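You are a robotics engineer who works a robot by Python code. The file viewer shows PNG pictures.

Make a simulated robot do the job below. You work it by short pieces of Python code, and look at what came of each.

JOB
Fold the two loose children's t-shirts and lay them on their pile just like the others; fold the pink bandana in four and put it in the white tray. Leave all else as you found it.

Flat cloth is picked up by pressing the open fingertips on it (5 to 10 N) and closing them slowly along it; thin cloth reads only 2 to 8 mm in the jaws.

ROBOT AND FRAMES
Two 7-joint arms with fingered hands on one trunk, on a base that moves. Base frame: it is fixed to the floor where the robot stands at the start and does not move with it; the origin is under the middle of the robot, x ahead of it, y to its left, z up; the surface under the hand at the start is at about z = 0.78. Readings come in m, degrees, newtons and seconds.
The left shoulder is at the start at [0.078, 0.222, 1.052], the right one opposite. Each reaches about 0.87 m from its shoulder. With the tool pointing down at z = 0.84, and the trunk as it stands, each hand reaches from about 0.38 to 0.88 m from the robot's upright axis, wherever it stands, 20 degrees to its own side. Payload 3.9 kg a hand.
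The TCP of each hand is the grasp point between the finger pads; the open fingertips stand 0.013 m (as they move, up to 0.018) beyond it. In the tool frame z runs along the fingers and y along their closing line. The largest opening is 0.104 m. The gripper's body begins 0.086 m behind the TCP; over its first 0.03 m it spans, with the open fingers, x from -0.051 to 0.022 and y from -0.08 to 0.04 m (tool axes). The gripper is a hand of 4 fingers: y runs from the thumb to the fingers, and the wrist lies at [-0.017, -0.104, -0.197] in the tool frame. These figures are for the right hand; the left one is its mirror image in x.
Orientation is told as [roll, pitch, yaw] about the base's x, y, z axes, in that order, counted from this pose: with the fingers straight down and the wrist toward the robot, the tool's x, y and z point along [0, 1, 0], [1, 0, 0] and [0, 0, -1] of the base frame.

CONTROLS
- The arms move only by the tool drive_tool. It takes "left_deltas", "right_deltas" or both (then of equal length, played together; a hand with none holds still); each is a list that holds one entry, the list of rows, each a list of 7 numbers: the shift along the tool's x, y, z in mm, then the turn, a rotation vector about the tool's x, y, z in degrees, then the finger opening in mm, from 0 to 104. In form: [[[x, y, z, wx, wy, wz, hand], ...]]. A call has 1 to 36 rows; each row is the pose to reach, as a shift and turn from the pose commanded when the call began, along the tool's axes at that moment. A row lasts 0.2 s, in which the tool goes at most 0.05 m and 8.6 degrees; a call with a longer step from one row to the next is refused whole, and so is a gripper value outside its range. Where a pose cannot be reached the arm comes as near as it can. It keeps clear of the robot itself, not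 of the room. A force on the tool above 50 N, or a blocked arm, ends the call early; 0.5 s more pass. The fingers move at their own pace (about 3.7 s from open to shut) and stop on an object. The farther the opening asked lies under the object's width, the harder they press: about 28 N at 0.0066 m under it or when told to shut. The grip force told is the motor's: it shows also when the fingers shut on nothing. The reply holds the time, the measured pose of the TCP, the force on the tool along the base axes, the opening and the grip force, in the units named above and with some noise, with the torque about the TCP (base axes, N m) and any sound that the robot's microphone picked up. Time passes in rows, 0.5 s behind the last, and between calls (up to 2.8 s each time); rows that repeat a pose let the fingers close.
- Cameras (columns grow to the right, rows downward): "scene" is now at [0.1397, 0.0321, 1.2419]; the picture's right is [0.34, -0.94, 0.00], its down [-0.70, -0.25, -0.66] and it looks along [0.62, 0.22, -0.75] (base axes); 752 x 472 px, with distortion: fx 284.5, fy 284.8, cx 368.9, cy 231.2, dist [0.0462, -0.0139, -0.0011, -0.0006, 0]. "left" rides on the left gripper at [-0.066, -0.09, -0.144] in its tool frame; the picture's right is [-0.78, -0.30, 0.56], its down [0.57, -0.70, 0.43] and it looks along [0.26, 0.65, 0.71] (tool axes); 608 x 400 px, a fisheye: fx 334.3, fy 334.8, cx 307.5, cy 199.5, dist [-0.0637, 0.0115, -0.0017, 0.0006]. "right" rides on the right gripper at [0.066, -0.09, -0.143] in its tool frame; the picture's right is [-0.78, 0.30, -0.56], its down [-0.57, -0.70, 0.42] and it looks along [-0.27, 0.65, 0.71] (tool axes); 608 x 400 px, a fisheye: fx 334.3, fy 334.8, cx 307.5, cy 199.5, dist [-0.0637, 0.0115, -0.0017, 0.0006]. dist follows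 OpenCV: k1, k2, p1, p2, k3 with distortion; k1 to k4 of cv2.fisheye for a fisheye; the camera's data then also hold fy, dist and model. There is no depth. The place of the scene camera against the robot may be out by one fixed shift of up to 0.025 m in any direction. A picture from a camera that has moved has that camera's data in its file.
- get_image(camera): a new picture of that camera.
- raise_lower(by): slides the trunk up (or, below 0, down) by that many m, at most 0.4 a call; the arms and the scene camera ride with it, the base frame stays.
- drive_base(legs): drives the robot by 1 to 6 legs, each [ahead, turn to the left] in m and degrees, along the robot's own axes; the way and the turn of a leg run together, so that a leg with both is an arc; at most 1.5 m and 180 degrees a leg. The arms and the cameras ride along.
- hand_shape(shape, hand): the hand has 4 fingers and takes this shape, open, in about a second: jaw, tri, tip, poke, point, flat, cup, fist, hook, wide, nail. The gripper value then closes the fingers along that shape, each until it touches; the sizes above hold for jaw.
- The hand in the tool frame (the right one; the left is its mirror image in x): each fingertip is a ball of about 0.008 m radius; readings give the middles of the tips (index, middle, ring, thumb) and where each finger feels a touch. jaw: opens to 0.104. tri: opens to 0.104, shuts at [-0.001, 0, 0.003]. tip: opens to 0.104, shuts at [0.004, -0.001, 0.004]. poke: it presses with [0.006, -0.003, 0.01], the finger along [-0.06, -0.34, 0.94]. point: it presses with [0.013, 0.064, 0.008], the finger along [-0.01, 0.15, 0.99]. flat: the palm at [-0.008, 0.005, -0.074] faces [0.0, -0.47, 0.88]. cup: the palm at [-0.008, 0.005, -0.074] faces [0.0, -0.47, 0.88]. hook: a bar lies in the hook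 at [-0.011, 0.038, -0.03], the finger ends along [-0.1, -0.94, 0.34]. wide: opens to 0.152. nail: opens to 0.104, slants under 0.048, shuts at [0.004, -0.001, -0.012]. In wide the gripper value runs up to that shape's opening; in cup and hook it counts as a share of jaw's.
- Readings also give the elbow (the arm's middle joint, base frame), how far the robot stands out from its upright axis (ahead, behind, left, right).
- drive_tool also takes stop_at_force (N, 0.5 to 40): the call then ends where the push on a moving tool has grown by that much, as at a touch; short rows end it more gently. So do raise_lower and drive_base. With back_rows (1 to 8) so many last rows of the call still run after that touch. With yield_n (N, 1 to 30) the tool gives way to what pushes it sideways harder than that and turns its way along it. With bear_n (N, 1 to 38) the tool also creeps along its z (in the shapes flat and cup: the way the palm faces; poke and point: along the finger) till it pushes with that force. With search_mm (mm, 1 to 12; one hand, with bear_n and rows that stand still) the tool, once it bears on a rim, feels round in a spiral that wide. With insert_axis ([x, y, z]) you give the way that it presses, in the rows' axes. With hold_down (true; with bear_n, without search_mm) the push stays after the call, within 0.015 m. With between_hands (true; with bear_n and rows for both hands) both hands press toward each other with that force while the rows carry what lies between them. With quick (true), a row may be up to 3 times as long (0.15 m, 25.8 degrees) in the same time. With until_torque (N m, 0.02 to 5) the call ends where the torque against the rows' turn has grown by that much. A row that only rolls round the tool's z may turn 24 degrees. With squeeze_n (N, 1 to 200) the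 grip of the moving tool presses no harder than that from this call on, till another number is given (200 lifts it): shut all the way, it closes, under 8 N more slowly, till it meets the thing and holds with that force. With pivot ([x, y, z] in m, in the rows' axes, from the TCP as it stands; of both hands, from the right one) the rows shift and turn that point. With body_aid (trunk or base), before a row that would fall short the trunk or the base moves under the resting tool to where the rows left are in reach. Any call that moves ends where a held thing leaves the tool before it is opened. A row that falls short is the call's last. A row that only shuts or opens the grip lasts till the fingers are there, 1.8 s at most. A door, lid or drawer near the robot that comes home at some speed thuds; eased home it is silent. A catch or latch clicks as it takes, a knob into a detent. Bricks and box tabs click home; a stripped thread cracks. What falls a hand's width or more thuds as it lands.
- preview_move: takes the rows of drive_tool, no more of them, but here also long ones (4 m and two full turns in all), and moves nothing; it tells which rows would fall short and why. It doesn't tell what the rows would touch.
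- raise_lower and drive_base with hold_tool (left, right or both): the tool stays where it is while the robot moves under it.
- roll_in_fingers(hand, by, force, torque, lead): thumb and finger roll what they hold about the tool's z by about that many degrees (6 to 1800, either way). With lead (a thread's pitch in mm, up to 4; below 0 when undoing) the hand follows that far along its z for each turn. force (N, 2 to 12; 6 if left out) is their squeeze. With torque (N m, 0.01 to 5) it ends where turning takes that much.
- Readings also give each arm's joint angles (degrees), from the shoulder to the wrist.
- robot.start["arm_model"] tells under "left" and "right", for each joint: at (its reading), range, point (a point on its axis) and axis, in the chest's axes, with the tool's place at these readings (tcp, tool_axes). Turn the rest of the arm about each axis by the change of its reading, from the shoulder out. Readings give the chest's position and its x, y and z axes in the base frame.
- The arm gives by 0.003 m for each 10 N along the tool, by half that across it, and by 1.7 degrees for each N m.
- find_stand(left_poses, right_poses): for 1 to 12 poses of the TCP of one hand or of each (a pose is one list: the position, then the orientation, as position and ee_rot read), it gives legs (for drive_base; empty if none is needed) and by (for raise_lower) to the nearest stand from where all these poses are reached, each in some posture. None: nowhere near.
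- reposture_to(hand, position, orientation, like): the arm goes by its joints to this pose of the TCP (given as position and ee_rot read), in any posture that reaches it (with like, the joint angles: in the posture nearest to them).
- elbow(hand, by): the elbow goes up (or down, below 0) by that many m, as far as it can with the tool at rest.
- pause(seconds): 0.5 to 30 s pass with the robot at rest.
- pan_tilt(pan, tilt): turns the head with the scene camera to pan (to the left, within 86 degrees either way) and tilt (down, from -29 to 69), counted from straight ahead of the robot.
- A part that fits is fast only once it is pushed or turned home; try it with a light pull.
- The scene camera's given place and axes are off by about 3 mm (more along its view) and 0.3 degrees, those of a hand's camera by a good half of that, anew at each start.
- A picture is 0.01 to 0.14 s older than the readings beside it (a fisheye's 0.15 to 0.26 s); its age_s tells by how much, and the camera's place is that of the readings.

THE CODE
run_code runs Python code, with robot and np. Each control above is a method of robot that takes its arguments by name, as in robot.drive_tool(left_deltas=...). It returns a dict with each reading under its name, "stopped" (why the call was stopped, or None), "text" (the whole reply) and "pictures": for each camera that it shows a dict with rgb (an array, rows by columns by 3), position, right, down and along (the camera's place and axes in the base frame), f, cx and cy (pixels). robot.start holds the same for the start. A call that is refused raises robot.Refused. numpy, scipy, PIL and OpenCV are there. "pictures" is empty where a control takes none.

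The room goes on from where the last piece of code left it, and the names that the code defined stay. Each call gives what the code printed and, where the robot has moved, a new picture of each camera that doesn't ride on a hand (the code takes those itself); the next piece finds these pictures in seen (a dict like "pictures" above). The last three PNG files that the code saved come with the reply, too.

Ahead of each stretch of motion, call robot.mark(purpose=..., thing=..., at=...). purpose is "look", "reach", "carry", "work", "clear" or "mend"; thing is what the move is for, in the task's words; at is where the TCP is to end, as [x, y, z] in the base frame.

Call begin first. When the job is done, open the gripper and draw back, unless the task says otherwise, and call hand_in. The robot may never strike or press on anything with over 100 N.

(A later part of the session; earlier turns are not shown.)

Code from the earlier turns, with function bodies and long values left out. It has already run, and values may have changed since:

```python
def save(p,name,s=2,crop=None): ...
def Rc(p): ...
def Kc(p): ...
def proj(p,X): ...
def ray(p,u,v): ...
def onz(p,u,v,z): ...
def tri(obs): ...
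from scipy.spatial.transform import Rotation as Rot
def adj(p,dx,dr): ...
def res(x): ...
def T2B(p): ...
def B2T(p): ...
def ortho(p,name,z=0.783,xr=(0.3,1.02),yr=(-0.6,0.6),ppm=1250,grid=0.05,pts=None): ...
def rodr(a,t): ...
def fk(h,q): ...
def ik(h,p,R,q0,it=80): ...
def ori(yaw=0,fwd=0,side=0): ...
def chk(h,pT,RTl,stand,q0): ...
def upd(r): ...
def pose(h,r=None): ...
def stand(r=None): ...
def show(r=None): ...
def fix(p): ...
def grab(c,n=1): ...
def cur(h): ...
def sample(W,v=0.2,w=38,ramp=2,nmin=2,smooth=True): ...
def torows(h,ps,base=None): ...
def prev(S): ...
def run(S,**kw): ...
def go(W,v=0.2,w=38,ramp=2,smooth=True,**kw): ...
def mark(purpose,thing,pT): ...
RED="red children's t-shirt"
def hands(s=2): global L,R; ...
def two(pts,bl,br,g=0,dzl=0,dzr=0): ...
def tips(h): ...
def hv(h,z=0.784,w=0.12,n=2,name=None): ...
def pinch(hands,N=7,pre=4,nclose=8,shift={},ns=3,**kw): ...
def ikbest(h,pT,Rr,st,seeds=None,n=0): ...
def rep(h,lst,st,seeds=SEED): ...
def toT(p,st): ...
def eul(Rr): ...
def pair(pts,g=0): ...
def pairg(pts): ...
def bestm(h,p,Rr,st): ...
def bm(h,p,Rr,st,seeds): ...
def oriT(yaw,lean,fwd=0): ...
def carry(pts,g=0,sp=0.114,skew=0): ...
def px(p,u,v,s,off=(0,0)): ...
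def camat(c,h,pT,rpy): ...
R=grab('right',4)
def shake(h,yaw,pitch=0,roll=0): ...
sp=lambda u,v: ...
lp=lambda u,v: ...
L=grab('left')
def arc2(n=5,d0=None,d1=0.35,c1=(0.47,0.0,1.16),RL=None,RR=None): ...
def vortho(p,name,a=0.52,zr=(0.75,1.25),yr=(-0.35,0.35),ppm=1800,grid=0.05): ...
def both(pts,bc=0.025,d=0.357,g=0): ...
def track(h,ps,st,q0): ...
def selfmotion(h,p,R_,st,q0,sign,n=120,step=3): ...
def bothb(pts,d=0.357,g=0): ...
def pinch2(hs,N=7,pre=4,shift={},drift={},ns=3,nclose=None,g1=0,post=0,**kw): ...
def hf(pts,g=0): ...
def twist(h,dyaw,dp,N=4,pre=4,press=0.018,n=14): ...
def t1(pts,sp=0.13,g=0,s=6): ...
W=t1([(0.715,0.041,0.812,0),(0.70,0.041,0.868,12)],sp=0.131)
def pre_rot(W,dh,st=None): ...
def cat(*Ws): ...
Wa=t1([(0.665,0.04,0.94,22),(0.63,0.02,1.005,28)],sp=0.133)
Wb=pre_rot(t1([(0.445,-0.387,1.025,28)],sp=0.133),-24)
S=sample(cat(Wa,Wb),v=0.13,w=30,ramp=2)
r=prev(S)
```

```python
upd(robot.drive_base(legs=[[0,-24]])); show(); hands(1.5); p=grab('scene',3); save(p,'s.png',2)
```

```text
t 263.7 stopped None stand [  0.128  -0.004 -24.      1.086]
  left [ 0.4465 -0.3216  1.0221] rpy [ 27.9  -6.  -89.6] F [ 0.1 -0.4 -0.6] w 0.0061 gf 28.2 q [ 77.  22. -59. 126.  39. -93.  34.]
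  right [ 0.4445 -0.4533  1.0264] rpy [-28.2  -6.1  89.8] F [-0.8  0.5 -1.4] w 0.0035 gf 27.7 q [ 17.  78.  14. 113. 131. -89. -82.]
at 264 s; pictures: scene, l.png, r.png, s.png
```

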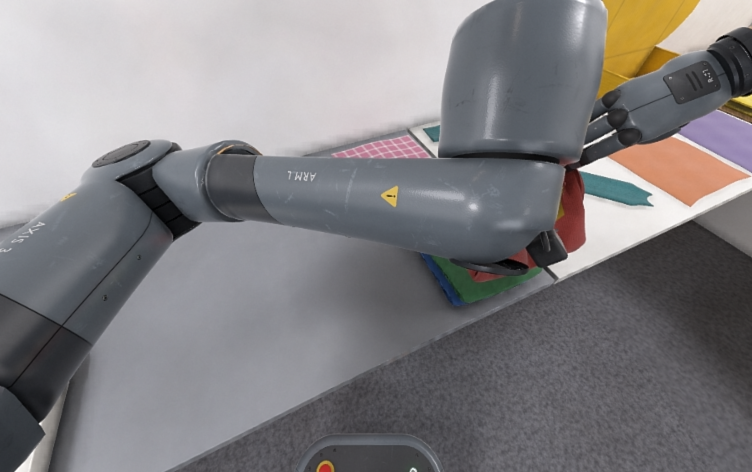

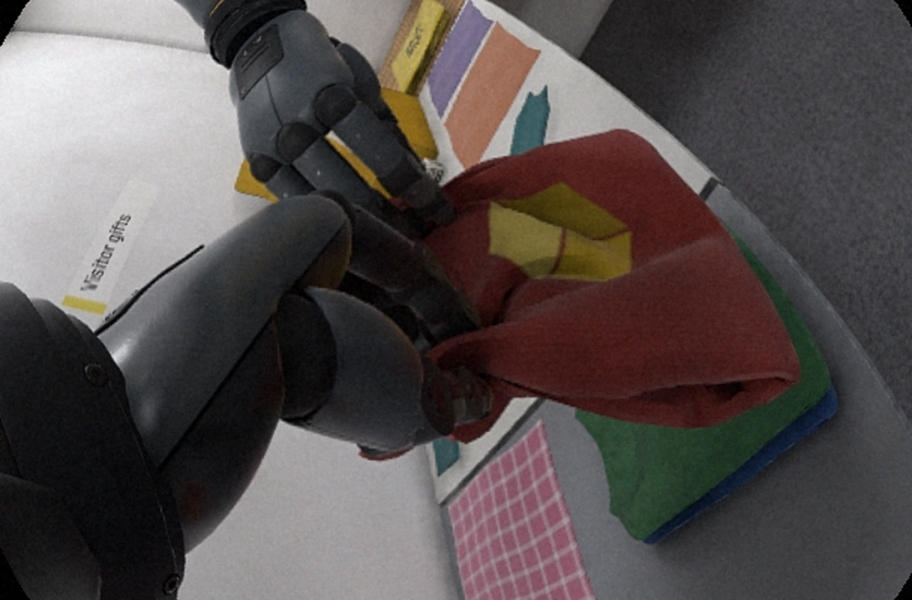

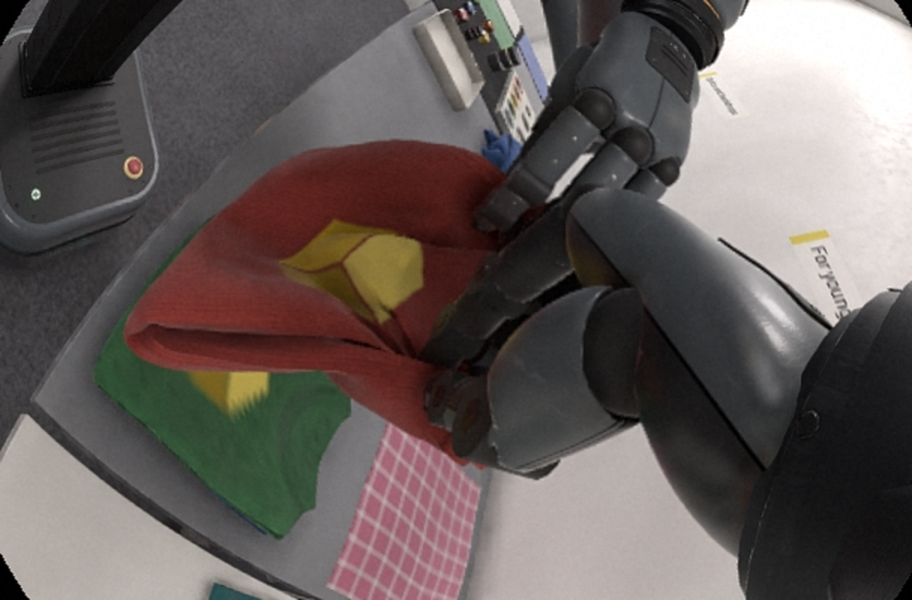

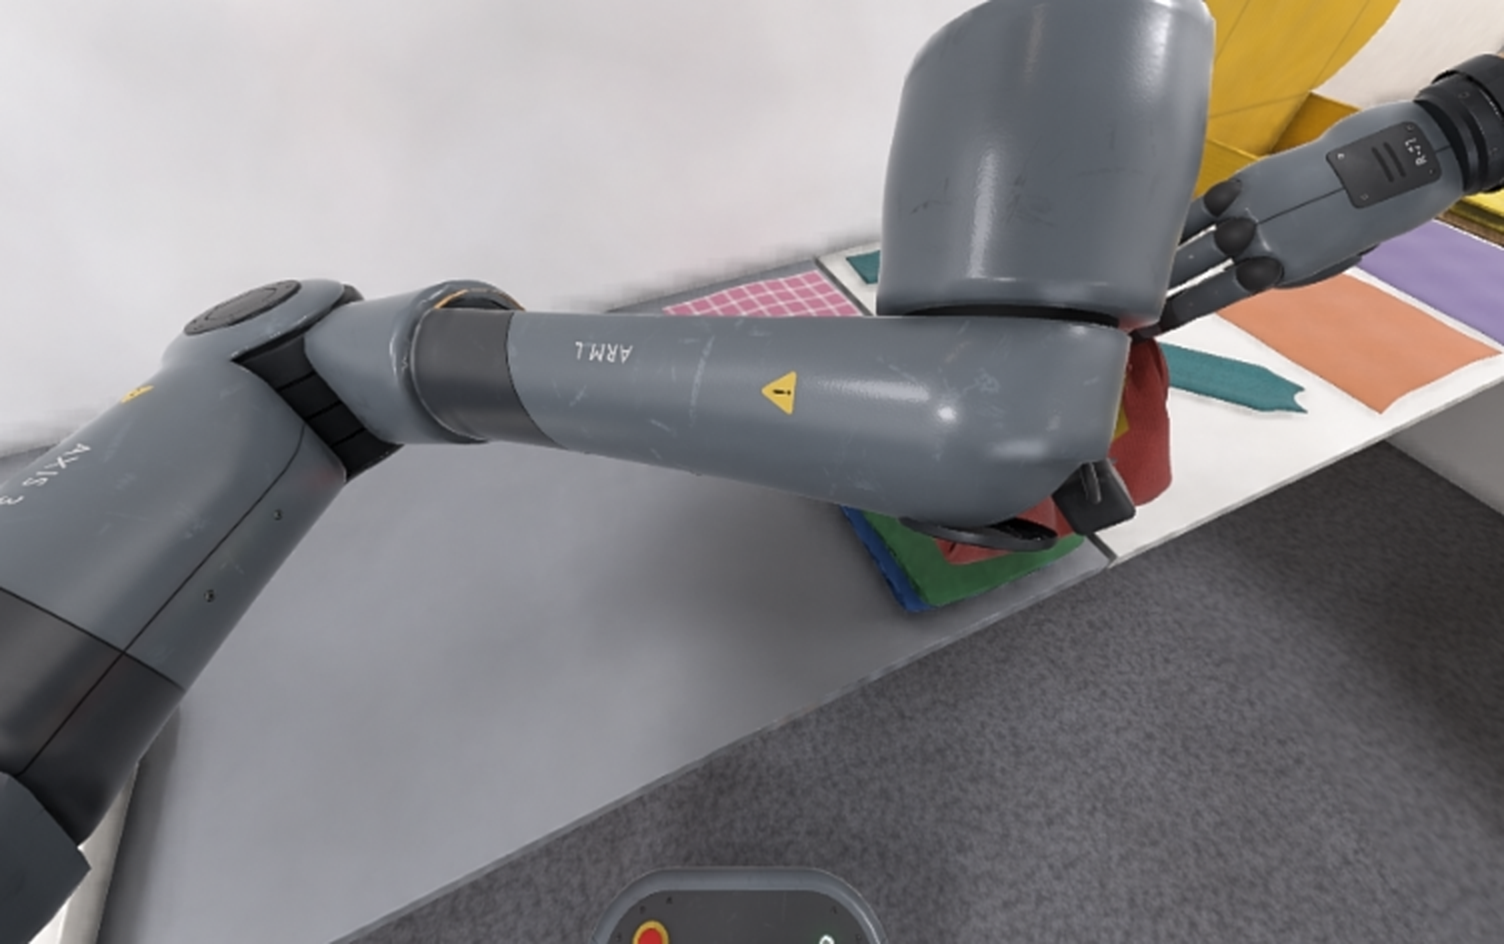

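```python
X,e=tri([px(L,795,382,1.5),px(p,946,562,2)]); print('lower left',B2T(X),e)
X,e=tri([px(L,625,130,1.5),px(R,126,335,1.5),px(p,1168,490,2)]); print('lower right',B2T(X),e)
X,e=tri([px(L,625,130,1.5),px(R,126,335,1.5)]); print('lower right',B2T(X),e)
for c,u,v in [(L,830,385),(L,642,541),(R,96,382),(R,282,535),(R,315,506),(R,350,412)]: print(B2T(onz(c,*px(c,u,v,1.5)[1:],0.812)))
print(B2T(onz(p,*px(p,928,606,2)[1:],0.812)))
```

```text
lower left [ 0.3906 -0.2954  0.8825] [0.0024, 0.0024]
lower right [ 0.3666 -0.4714  0.912 ] [0.0024, 0.0004, 0.0023]
lower right [ 0.366  -0.4724  0.914 ] [0.0005, 0.0005]
[ 0.3906 -0.2998  0.812 ]
[ 0.5764 -0.294   0.812 ]
[ 0.392 -0.47   0.812]
[ 0.5789 -0.4725  0.812 ]
[ 0.6016 -0.4332  0.812 ]
[ 0.6005 -0.3349  0.812 ]
[ 0.3901 -0.2981  0.812 ]
at 264 s; pictures: none, as the robot has not moved
```

```python
W=t1([(0.452,-0.386,0.975,28),(0.474,-0.386,0.94,24),(0.518,-0.386,0.888,12),(0.543,-0.386,0.852,2)],sp=0.135)
S=sample(W,v=0.08,w=25,ramp=2); r=prev(S)
if 'every row' in r['text']:
    run(S); show(); hands(1.5); p=grab('scene',3); ortho(p,'o.png',z=0.83,xr=(0.32,0.68),yr=(-0.55,-0.22),ppm=2600,grid=0.02)
```

```text
15 rows; every row is in reach
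left fingertips at the last pose, as now bent (base frame): [[0.612, -0.159, 0.848], [0.63, -0.151, 0.846], [0.648, -0.141, 0.852], [0.616, -0.139, 0.848]]
right fingertips at the last pose, as now bent (base frame): [[0.645, -0.254, 0.851], [0.664, -0.252, 0.852], [0.684, -0.251, 0.857], [0.655, -0.265, 0.856]]
t 267.4 stopped None stand [  0.127  -0.004 -24.      1.086]
  left [ 0.5434 -0.3189  0.8489] rpy [  2.3  -6.  -89.9] F [-0.2  0.3 -0.1] w 0.0064 gf 27.5 q [ 55.  33. -60. 112.  52. -60.  17.]
  right [ 0.5438 -0.453   0.8554] rpy [-2.1 -5.9 90. ] F [-0.2 -0.  -0.4] w 0.0035 gf 27.8 q [  47.   54.  -28.   81.  110. -101.  -81.]
   left joints allow a turn about the tool's z of [190.0, -90.0]
   right joints allow a turn about the tool's z of [230.0, -100.0]
at 268 s; pictures: scene, l.png, r.png, o.png
```

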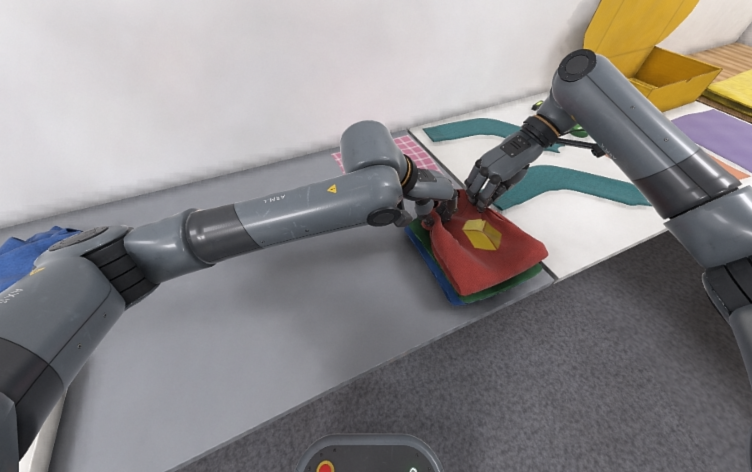

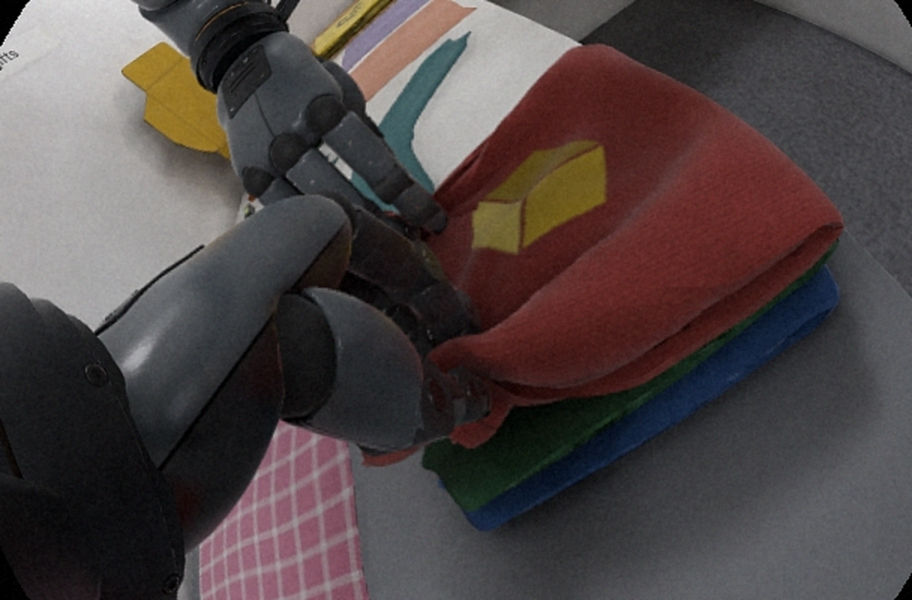

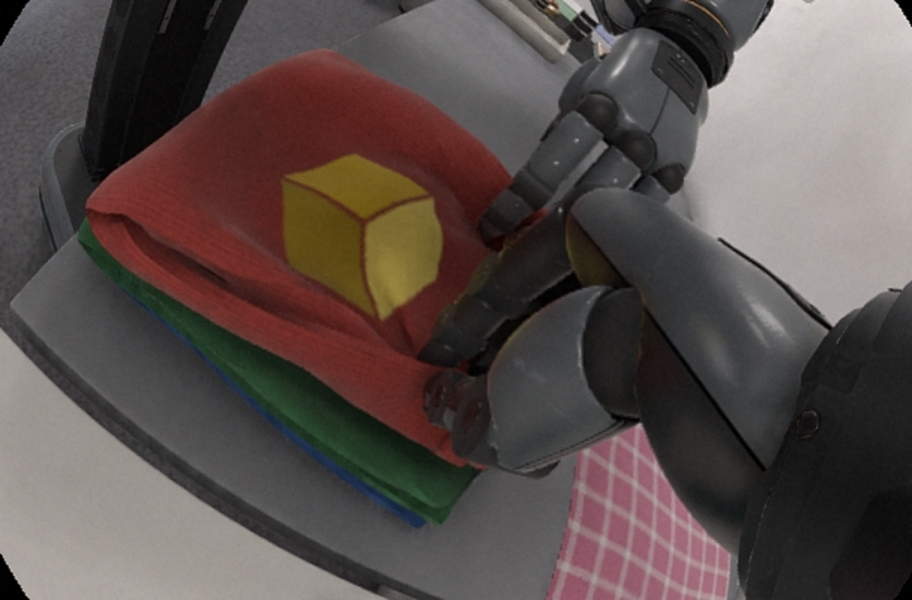

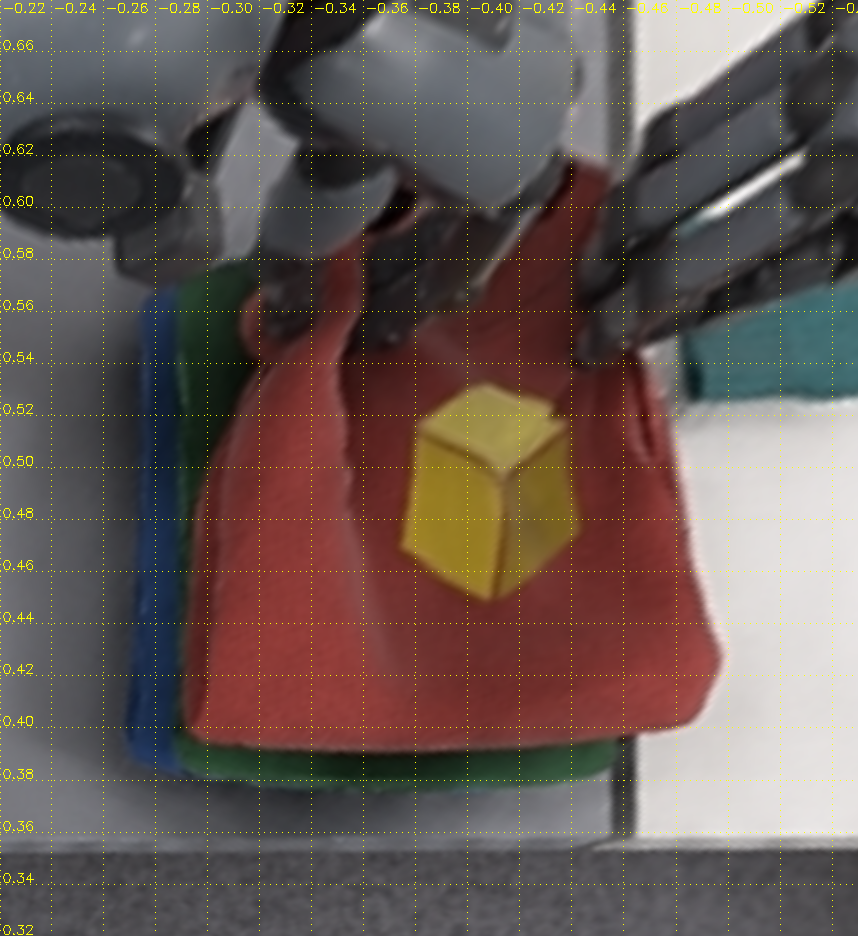

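```python
def lr(al,bl,zl,ar,br,zr,g,s=0,f=0): return {'left':[((al,bl,zl),ori(-90,f,-s),g)],'right':[((ar,br,zr),ori(90,f,s),g)]}
W=cat(lr(0.545,-0.317,0.840,0.545,-0.455,0.846,8,5),lr(0.545,-0.301,0.840,0.545,-0.470,0.846,38,2),lr(0.545,-0.265,0.843,0.545,-0.506,0.849,38,0),lr(0.54,-0.245,0.885,0.54,-0.52,0.89,38,0))
S=sample(W,v=0.06,ramp=1); r=prev(S)
if 'every row' in r['text']:
    mark('clear',RED,(0.54,-0.52,0.89)); run(S); show(); hands(1.5); p=grab('scene',3); ortho(p,'o.png',z=0.835,xr=(0.32,0.68),yr=(-0.55,-0.22),ppm=2600,grid=0.02)
```

```text
14 rows; every row is in reach
left fingertips at the last pose, as now bent (base frame): [[0.586, -0.09, 0.882], [0.605, -0.082, 0.88], [0.622, -0.072, 0.885], [0.59, -0.07, 0.884]]
right fingertips at the last pose, as now bent (base frame): [[0.662, -0.319, 0.884], [0.681, -0.317, 0.885], [0.701, -0.316, 0.889], [0.672, -0.33, 0.89]]
t 271.1 stopped None stand [  0.127  -0.004 -24.      1.086]
  left [ 0.5392 -0.2447  0.885 ] rpy [ -0.3   0.  -90.1] F [ 0.2  0.3 -0.8] w 0.039 gf 0.1 q [ 55.  44. -53. 124.  64. -68.  18.]
  right [ 0.5404 -0.5203  0.8893] rpy [-0.1 -0.3 90. ] F [-0.1 -0.2 -0.1] w 0.0374 gf 0.0 q [  57.   57.  -34.   70.  110. -106.  -87.]
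   left joints allow a turn about the tool's z of [190.0, -140.0]
   right joints allow a turn about the tool's z of [240.0, -90.0]
at 271 s; pictures: scene, l.png, r.png, o.png
```

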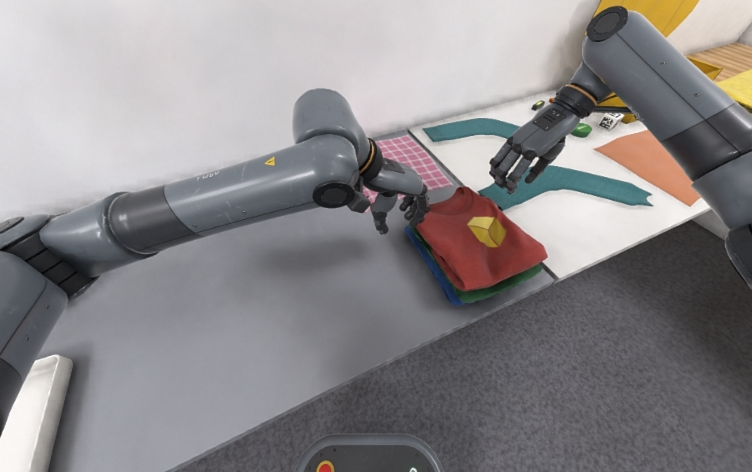

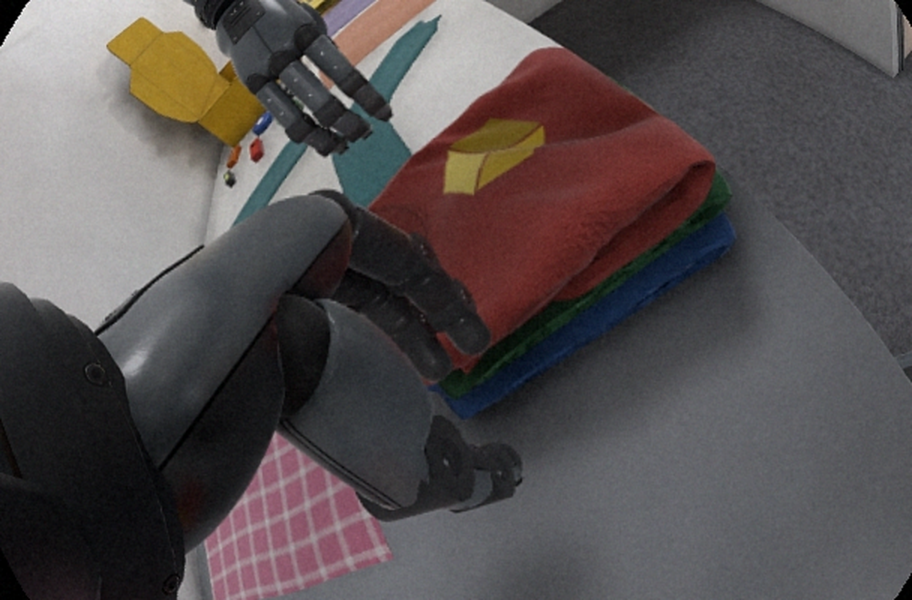

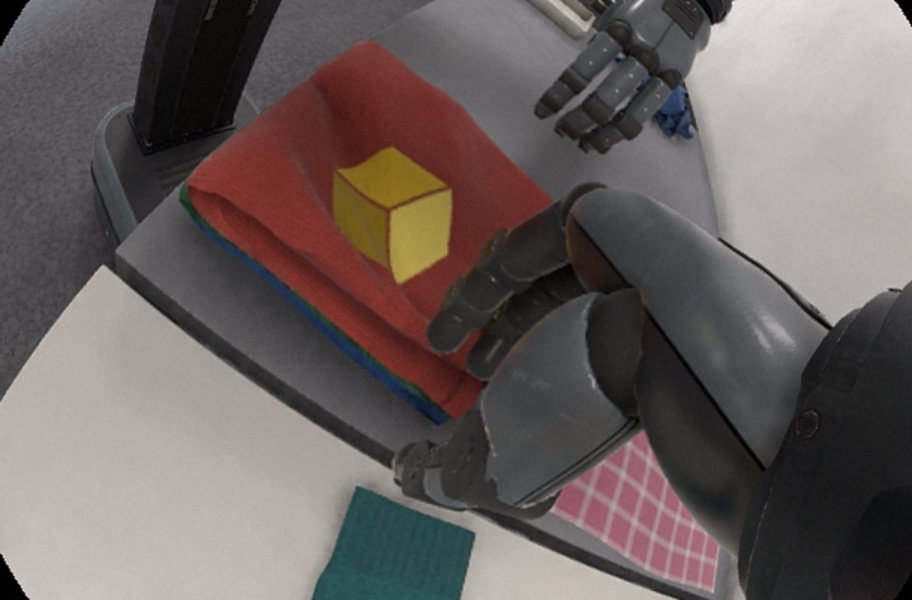

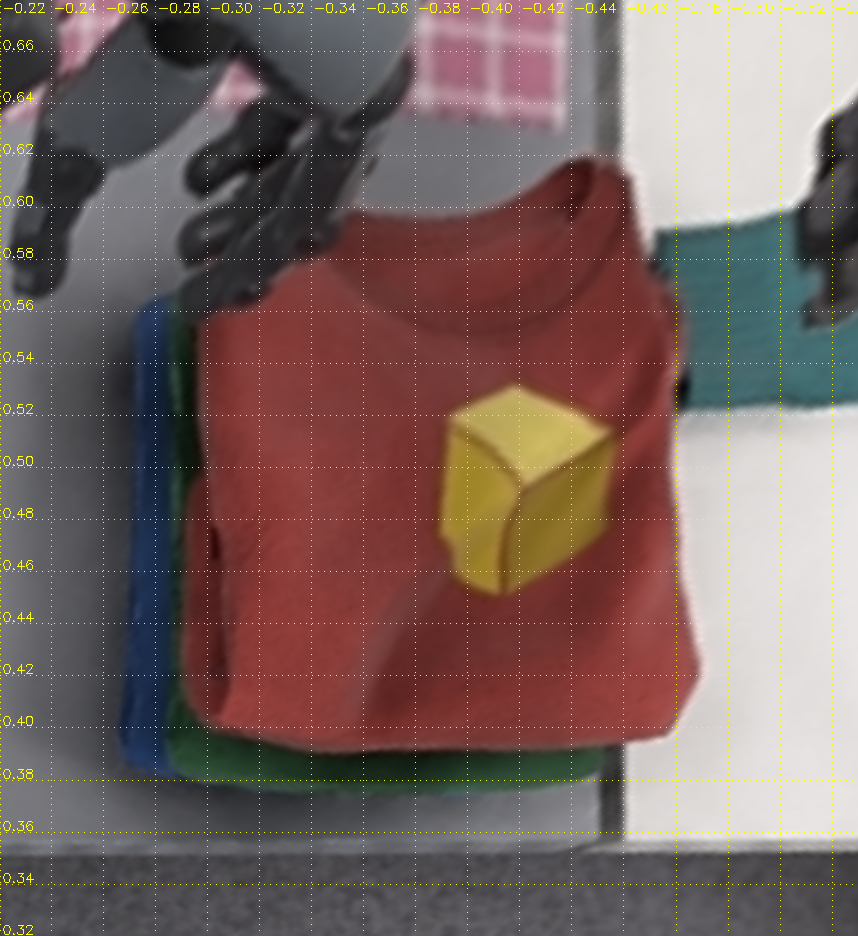

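```python
L=grab('left',3); R=grab('right',3); p=grab('scene',4)
save(L,'l.png',4,crop=(230,10,520,290)); save(R,'r.png',4,crop=(100,10,400,300)); save(p,'s.png',7,crop=(395,170,565,315))
```

```text
at 271 s; pictures: l.png, r.png, s.png
```

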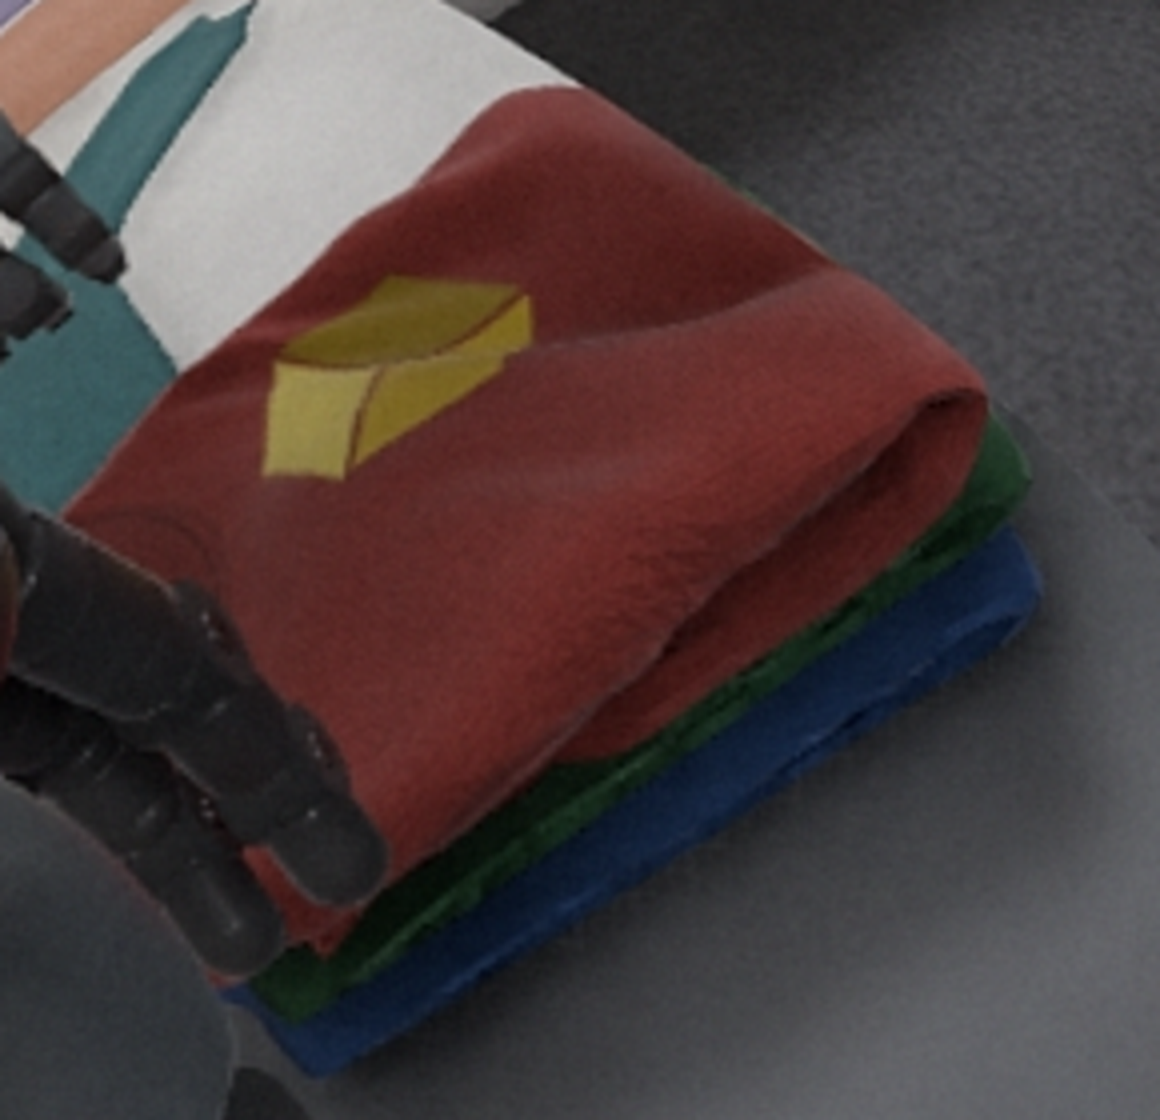

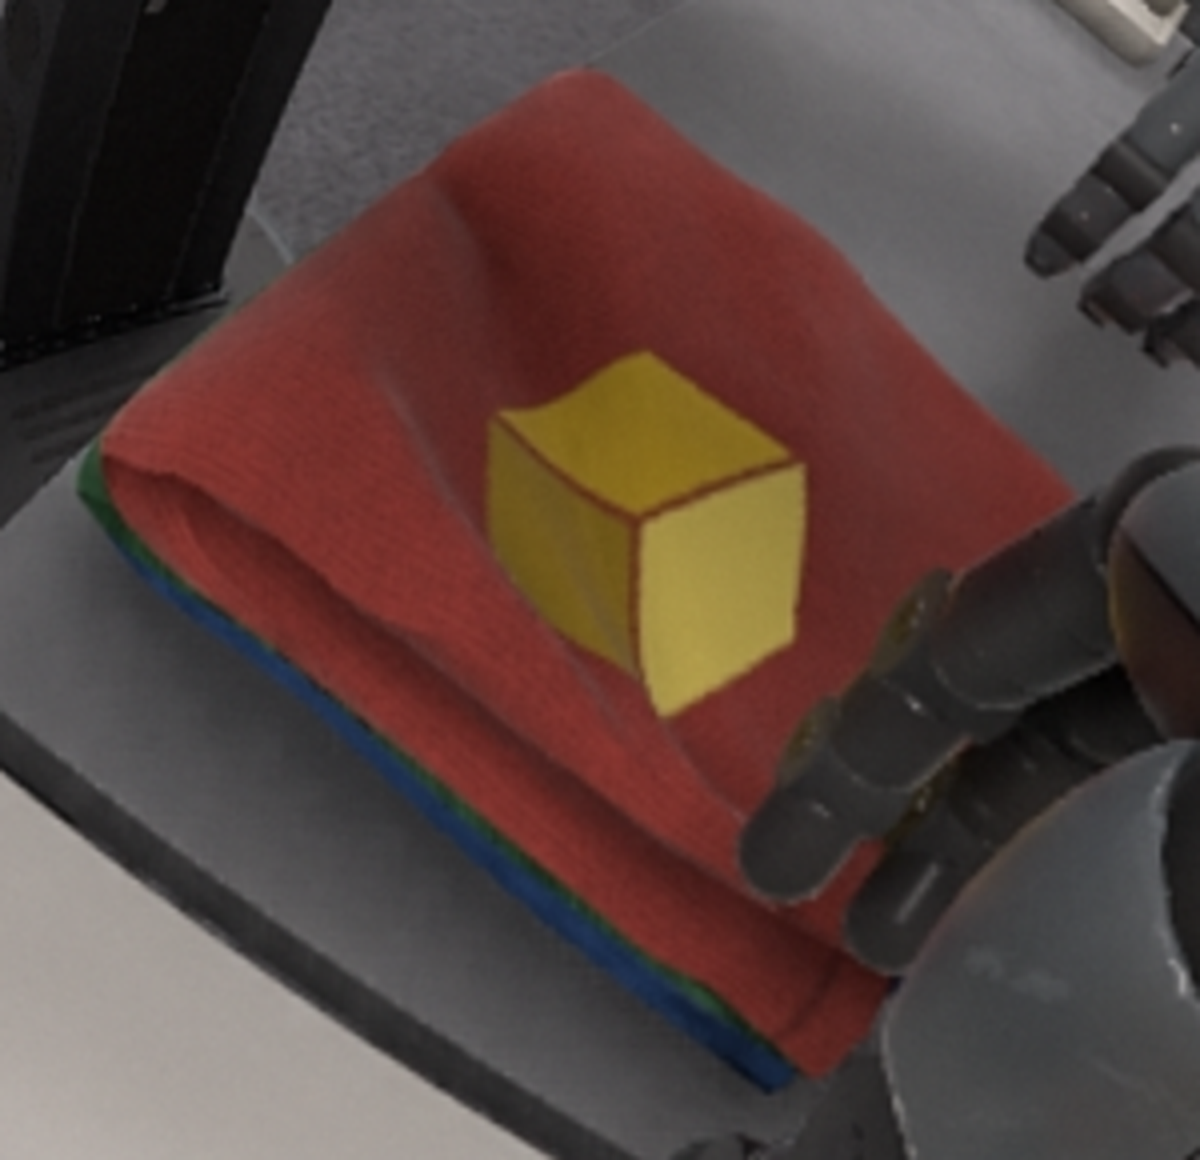

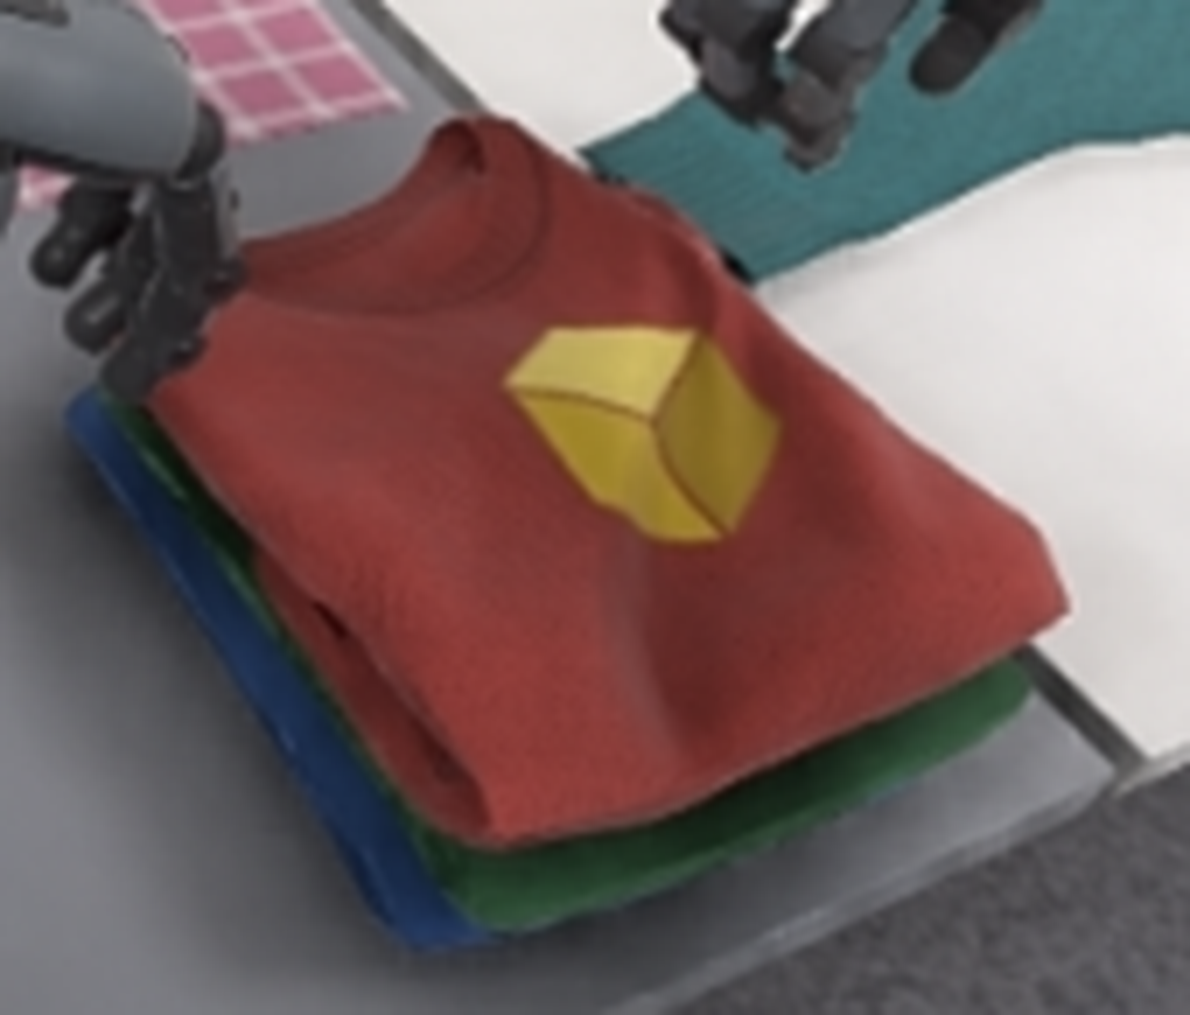

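```python
fl=lambda u,v: px(L,u,v,4,(230,10)); fr=lambda u,v: px(R,u,v,4,(100,10)); fs=lambda u,v: px(p,u,v,7,(395,170))
for n,o in [('print mid',[fl(385,367),fr(638,520),fs(652,420)]),('print bottom',[fl(527,290),fr(495,413),fs(730,535)]),('print left',[fl(347,477),fr(802,460),fs(505,387)]),('print top',[fl(263,473),fr(795,637),fs(550,328)]),('print right',[fl(277,360),fr(660,715),fs(700,333)]),
            ('near left',[fl(985,395),fs(495,840)]),('near right',[fr(105,440),fs(1068,605)])]:
    X,e=tri(o); print(n,B2T(X),e)
```

```text
print mid [ 0.4869 -0.414   0.8421] [0.0014, 0.0007, 0.0014]
print bottom [ 0.4488 -0.41    0.8383] [0.0014, 0.0004, 0.0014]
print left [ 0.5075 -0.3776  0.8517] [0.0014, 0.0004, 0.0013]
print top [ 0.5272 -0.4119  0.8406] [0.0013, 0.0003, 0.0011]
print right [ 0.51   -0.4501  0.8392] [0.0013, 0.0008, 0.0012]
near left [ 0.398  -0.2975  0.8449] [0.0, 0.0]
near right [ 0.396  -0.4743  0.8389] [0.0013, 0.0013]
at 271 s; pictures: none, as the robot has not moved
```

```python
W=cat(lr(0.46,-0.285,0.892,0.46,-0.485,0.897,24,0),lr(0.418,-0.305,0.875,0.418,-0.465,0.881,20,0),lr(0.416,-0.305,0.841,0.416,-0.465,0.847,20,0),lr(0.416,-0.300,0.839,0.416,-0.470,0.845,20,0),lr(0.43,-0.28,0.895,0.43,-0.485,0.90,20,0))
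S=sample(W,v=[0.15,0.12,0.06,0.012,0.1],ramp=1); r=prev(S)
if 'every row' in r['text']:
    mark('work',RED,(0.416,-0.47,0.845)); run(S); show(); L=grab('left',3); R=grab('right',3); p=grab('scene',4)
    save(L,'l.png',1.5); save(R,'r.png',1.5); save(p,'s.png',7,crop=(395,170,565,315))
```

```text
14 rows; every row is in reach
left fingertips at the last pose, as now bent (base frame): [[0.495, -0.162, 0.891], [0.514, -0.157, 0.891], [0.534, -0.151, 0.895], [0.487, -0.108, 0.892]]
right fingertips at the last pose, as now bent (base frame): [[0.541, -0.308, 0.896], [0.56, -0.301, 0.896], [0.58, -0.295, 0.9], [0.566, -0.357, 0.897]]
t 274.4 stopped None stand [  0.127  -0.004 -24.      1.085]
  left [ 0.4306 -0.2797  0.8947] rpy [ -0.2   0.  -90.1] F [ 0.3  0.1 -0.7] w 0.0202 gf 0.1 q [ 60.  33. -62. 130.  53. -75.  36.]
  right [ 0.4297 -0.4853  0.9003] rpy [ 0.3  0.1 90.1] F [-0.5 -0.2  0. ] w 0.0205 gf 0.1 q [ 35.  78. -22. 102. 123. -99. -80.]
   left joints allow a turn about the tool's z of [210.0, -120.0]
   right joints allow a turn about the tool's z of [90.0, -110.0]
at 274 s; pictures: scene, l.png, r.png, s.png
```

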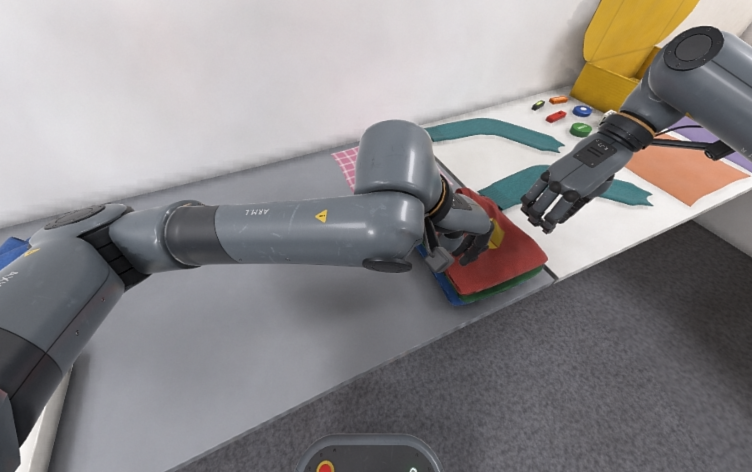

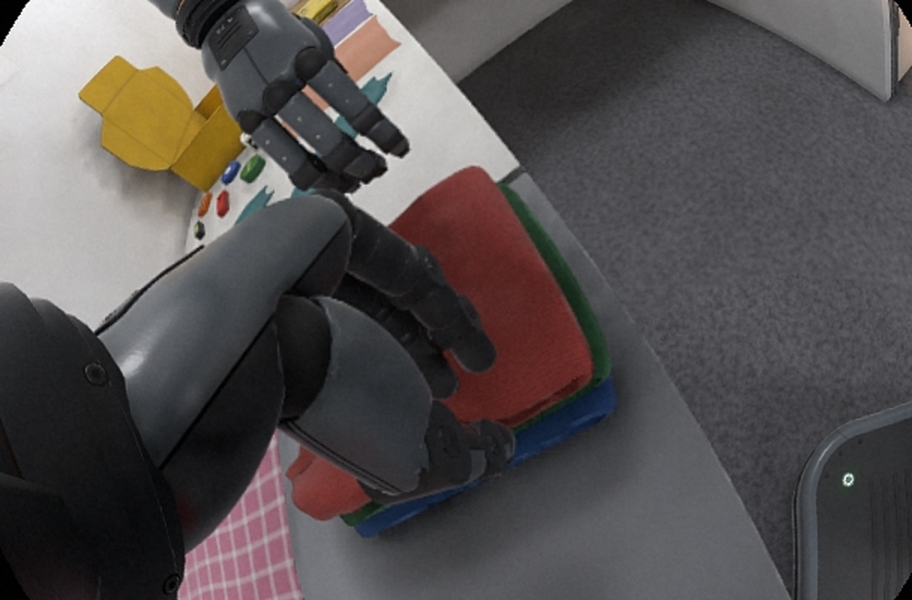

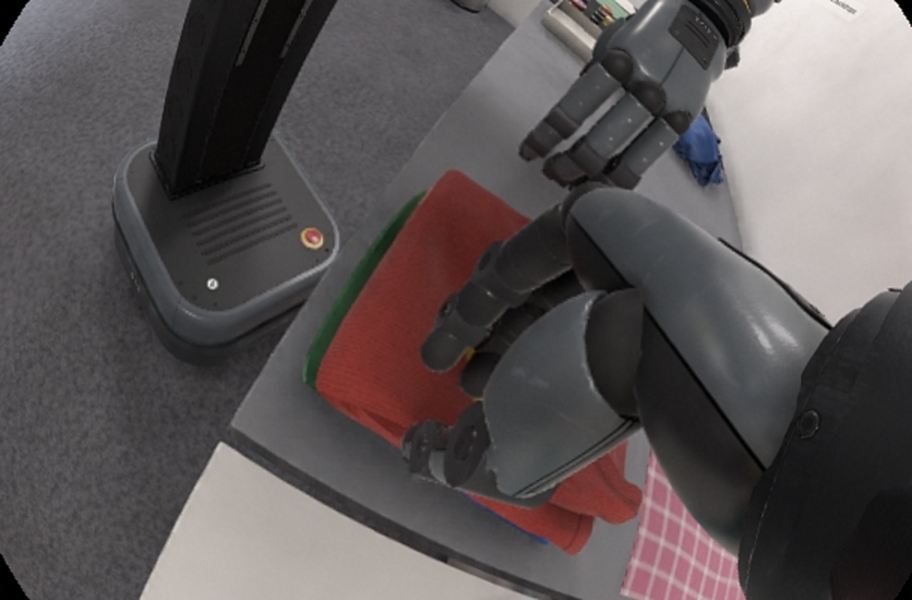

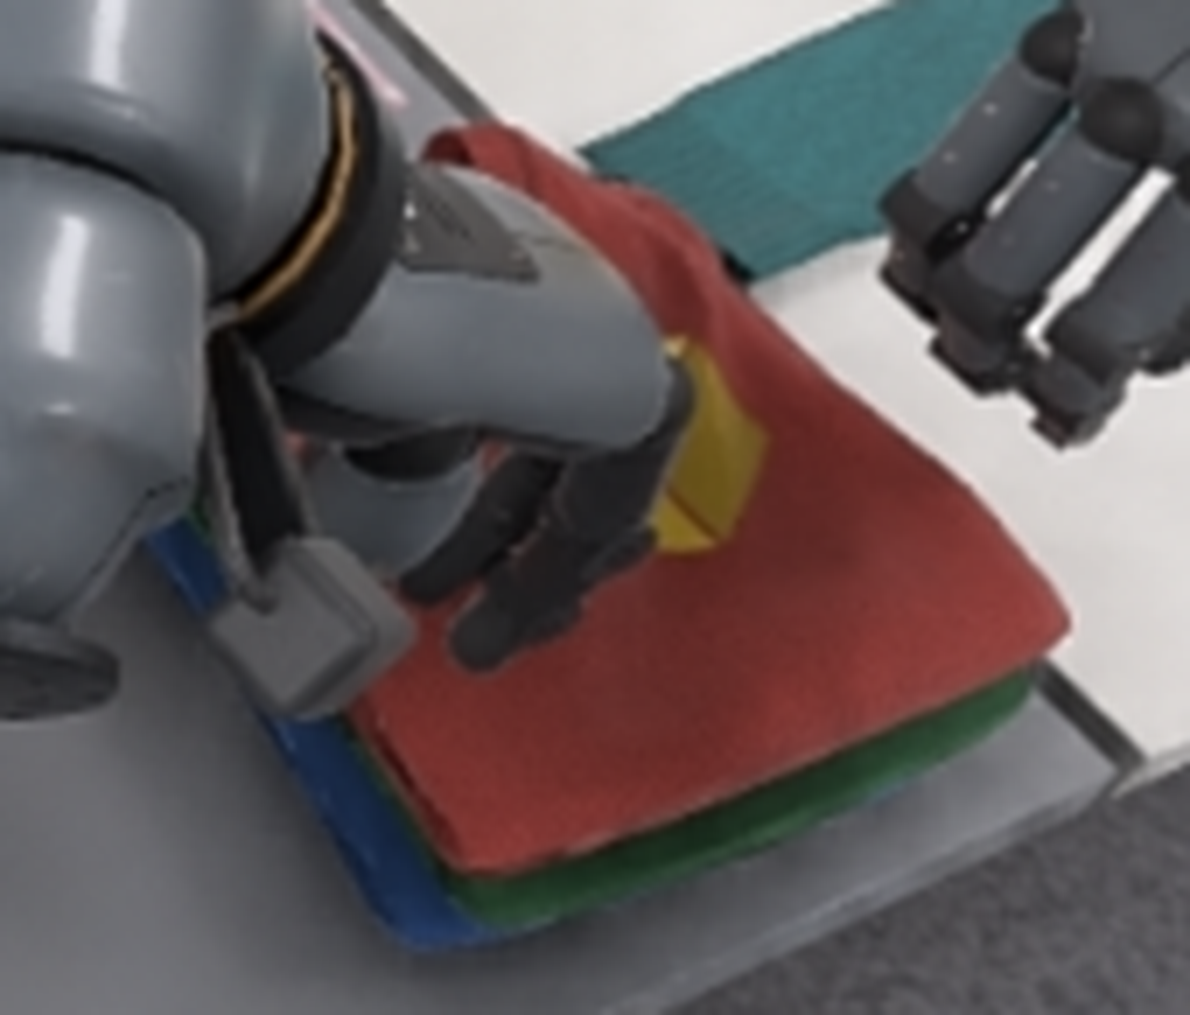

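```python
W={'left':[((0.50,-0.18,0.93),ori(-70),30),((0.54,-0.10,0.955),ori(-55),40),((0.57,-0.04,0.97),ori(-45),48),((0.58,-0.01,0.98),ori(-40),52),((0.60,0.02,0.99),ori(-36),56)],
   'right':[((0.54,-0.465,0.90),ori(90),20),((0.578,-0.455,0.885),ori(90),20),((0.578,-0.458,0.850),ori(90),20),((0.578,-0.474,0.847),ori(90),20),((0.54,-0.48,0.92),ori(75),30)]}
S=sample(W,v=[0.2,0.16,0.12,0.08,0.15],ramp=1); r=prev(S)
if 'every row' in r['text']:
    run(S); show(); p=grab('scene',4); save(p,'s.png',7,crop=(395,170,565,315)); ortho(p,'o.png',z=0.84,xr=(0.32,0.68),yr=(-0.55,-0.22),ppm=2600,grid=0.02)
```

```text
15 rows; left hand would fall short: row 6, 7, 8, 9, 10, 11, 12, 13, 14, 15 (row 6: joint 4, 6 at its end (1 is at the shoulder); short by 0.024 m and 4.0 degrees; another posture of the arm reaches the last pose; with body_aid the robot looks for a place from which the rows are in reach)
left fingertips at the last pose, as now bent (base frame): [[0.579, 0.189, 0.987], [0.584, 0.207, 0.987], [0.591, 0.226, 0.991], [0.546, 0.208, 0.988]]
right fingertips at the last pose, as now bent (base frame): [[0.652, -0.274, 0.916], [0.671, -0.274, 0.916], [0.691, -0.272, 0.92], [0.662, -0.311, 0.917]]
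at 274 s; pictures: scene
```

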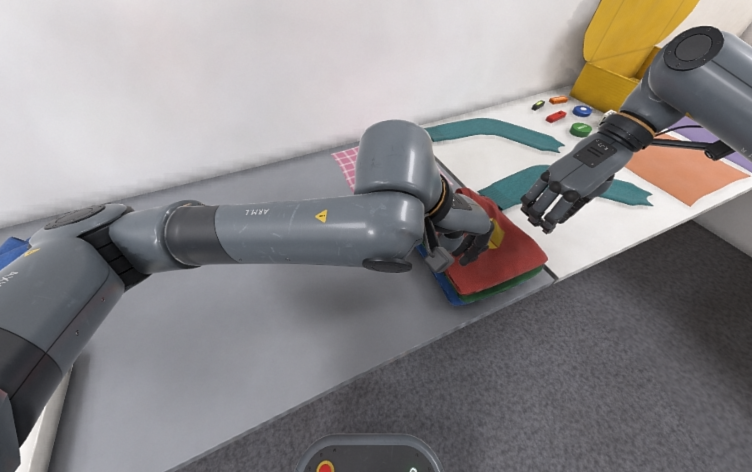

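```python
Wend=pre_rot({'left':[((0.62,0.46,0.96),ori(-10),60)],'right':[((0.66,0.06,0.97),ori(70),60)]},39)
W={'left':[((0.52,-0.22,0.92),ori(-80),26),((0.60,-0.15,0.935),ori(-70),32),((0.66,-0.09,0.945),ori(-62),38),((0.70,-0.05,0.95),ori(-58),42),((0.75,0.0,0.955),ori(-53),50)]+Wend['left'],
   'right':[((0.54,-0.465,0.90),ori(90),20),((0.578,-0.455,0.885),ori(90),20),((0.578,-0.458,0.850),ori(90),20),((0.578,-0.474,0.847),ori(90),20),((0.58,-0.46,0.91),ori(75),30)]+Wend['right']}
S=sample(W,v=[0.2,0.18,0.14,0.09,0.16,0.2],ramp=1); r=prev(S)
if 'every row' in r['text']:
    run(S); show(); p=grab('scene',4); save(p,'s0.png',7,crop=(395,170,565,315))
    BLUE="blue children's t-shirt"
    mark('reach',BLUE,(0.62,0.46,0.96)); upd(robot.drive_base(legs=[[0,39]])); show()
    L=grab('left',3); R=grab('right',3); p=grab('scene',4); save(L,'l.png',2); save(R,'r.png',2)
```

```text
21 rows; every row is in reach
left fingertips at the last pose, as now bent (base frame): [[0.76, 0.273, 0.958], [0.769, 0.29, 0.958], [0.78, 0.307, 0.962], [0.733, 0.299, 0.959]]
right fingertips at the last pose, as now bent (base frame): [[0.649, -0.079, 0.966], [0.662, -0.092, 0.966], [0.678, -0.104, 0.97], [0.63, -0.112, 0.967]]
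t 279.2 stopped None stand [  0.127  -0.004 -24.      1.086]
  left [0.8016 0.0463 0.9617] rpy [  0.1   0.  -49.1] F [ 0.3  0.2 -0.7] w 0.0595 gf 0.1 q [ 35.  81. -21. 110.  84. -67.  10.]
  right [ 0.5823 -0.2889  0.97  ] rpy [ 0.  -0.2 31. ] F [-0.1  0.3  0. ] w 0.0579 gf 0.1 q [ 57.  63. -39. 123.  82. -71.  13.]
   left joints allow a turn about the tool's z of [160.0, -180.0]
   right joints allow a turn about the tool's z of [190.0, -180.0]
t 281.7 stopped None stand [ 0.127 -0.004 14.9    1.086]
  left [0.6211 0.4582 0.9614] rpy [  0.    0.  -10.3] F [ 0.1  0.4 -0.9] w 0.0595 gf 0.1 q [ 35.  81. -21. 110.  84. -67.  10.]
  right [0.6605 0.0588 0.9699] rpy [ 0.  -0.2 69.8] F [-0.3 -0.1  0. ] w 0.0579 gf 0.0 q [ 57.  63. -39. 123.  82. -71.  13.]
at 282 s; pictures: scene, s0.png, l.png, r.png
```

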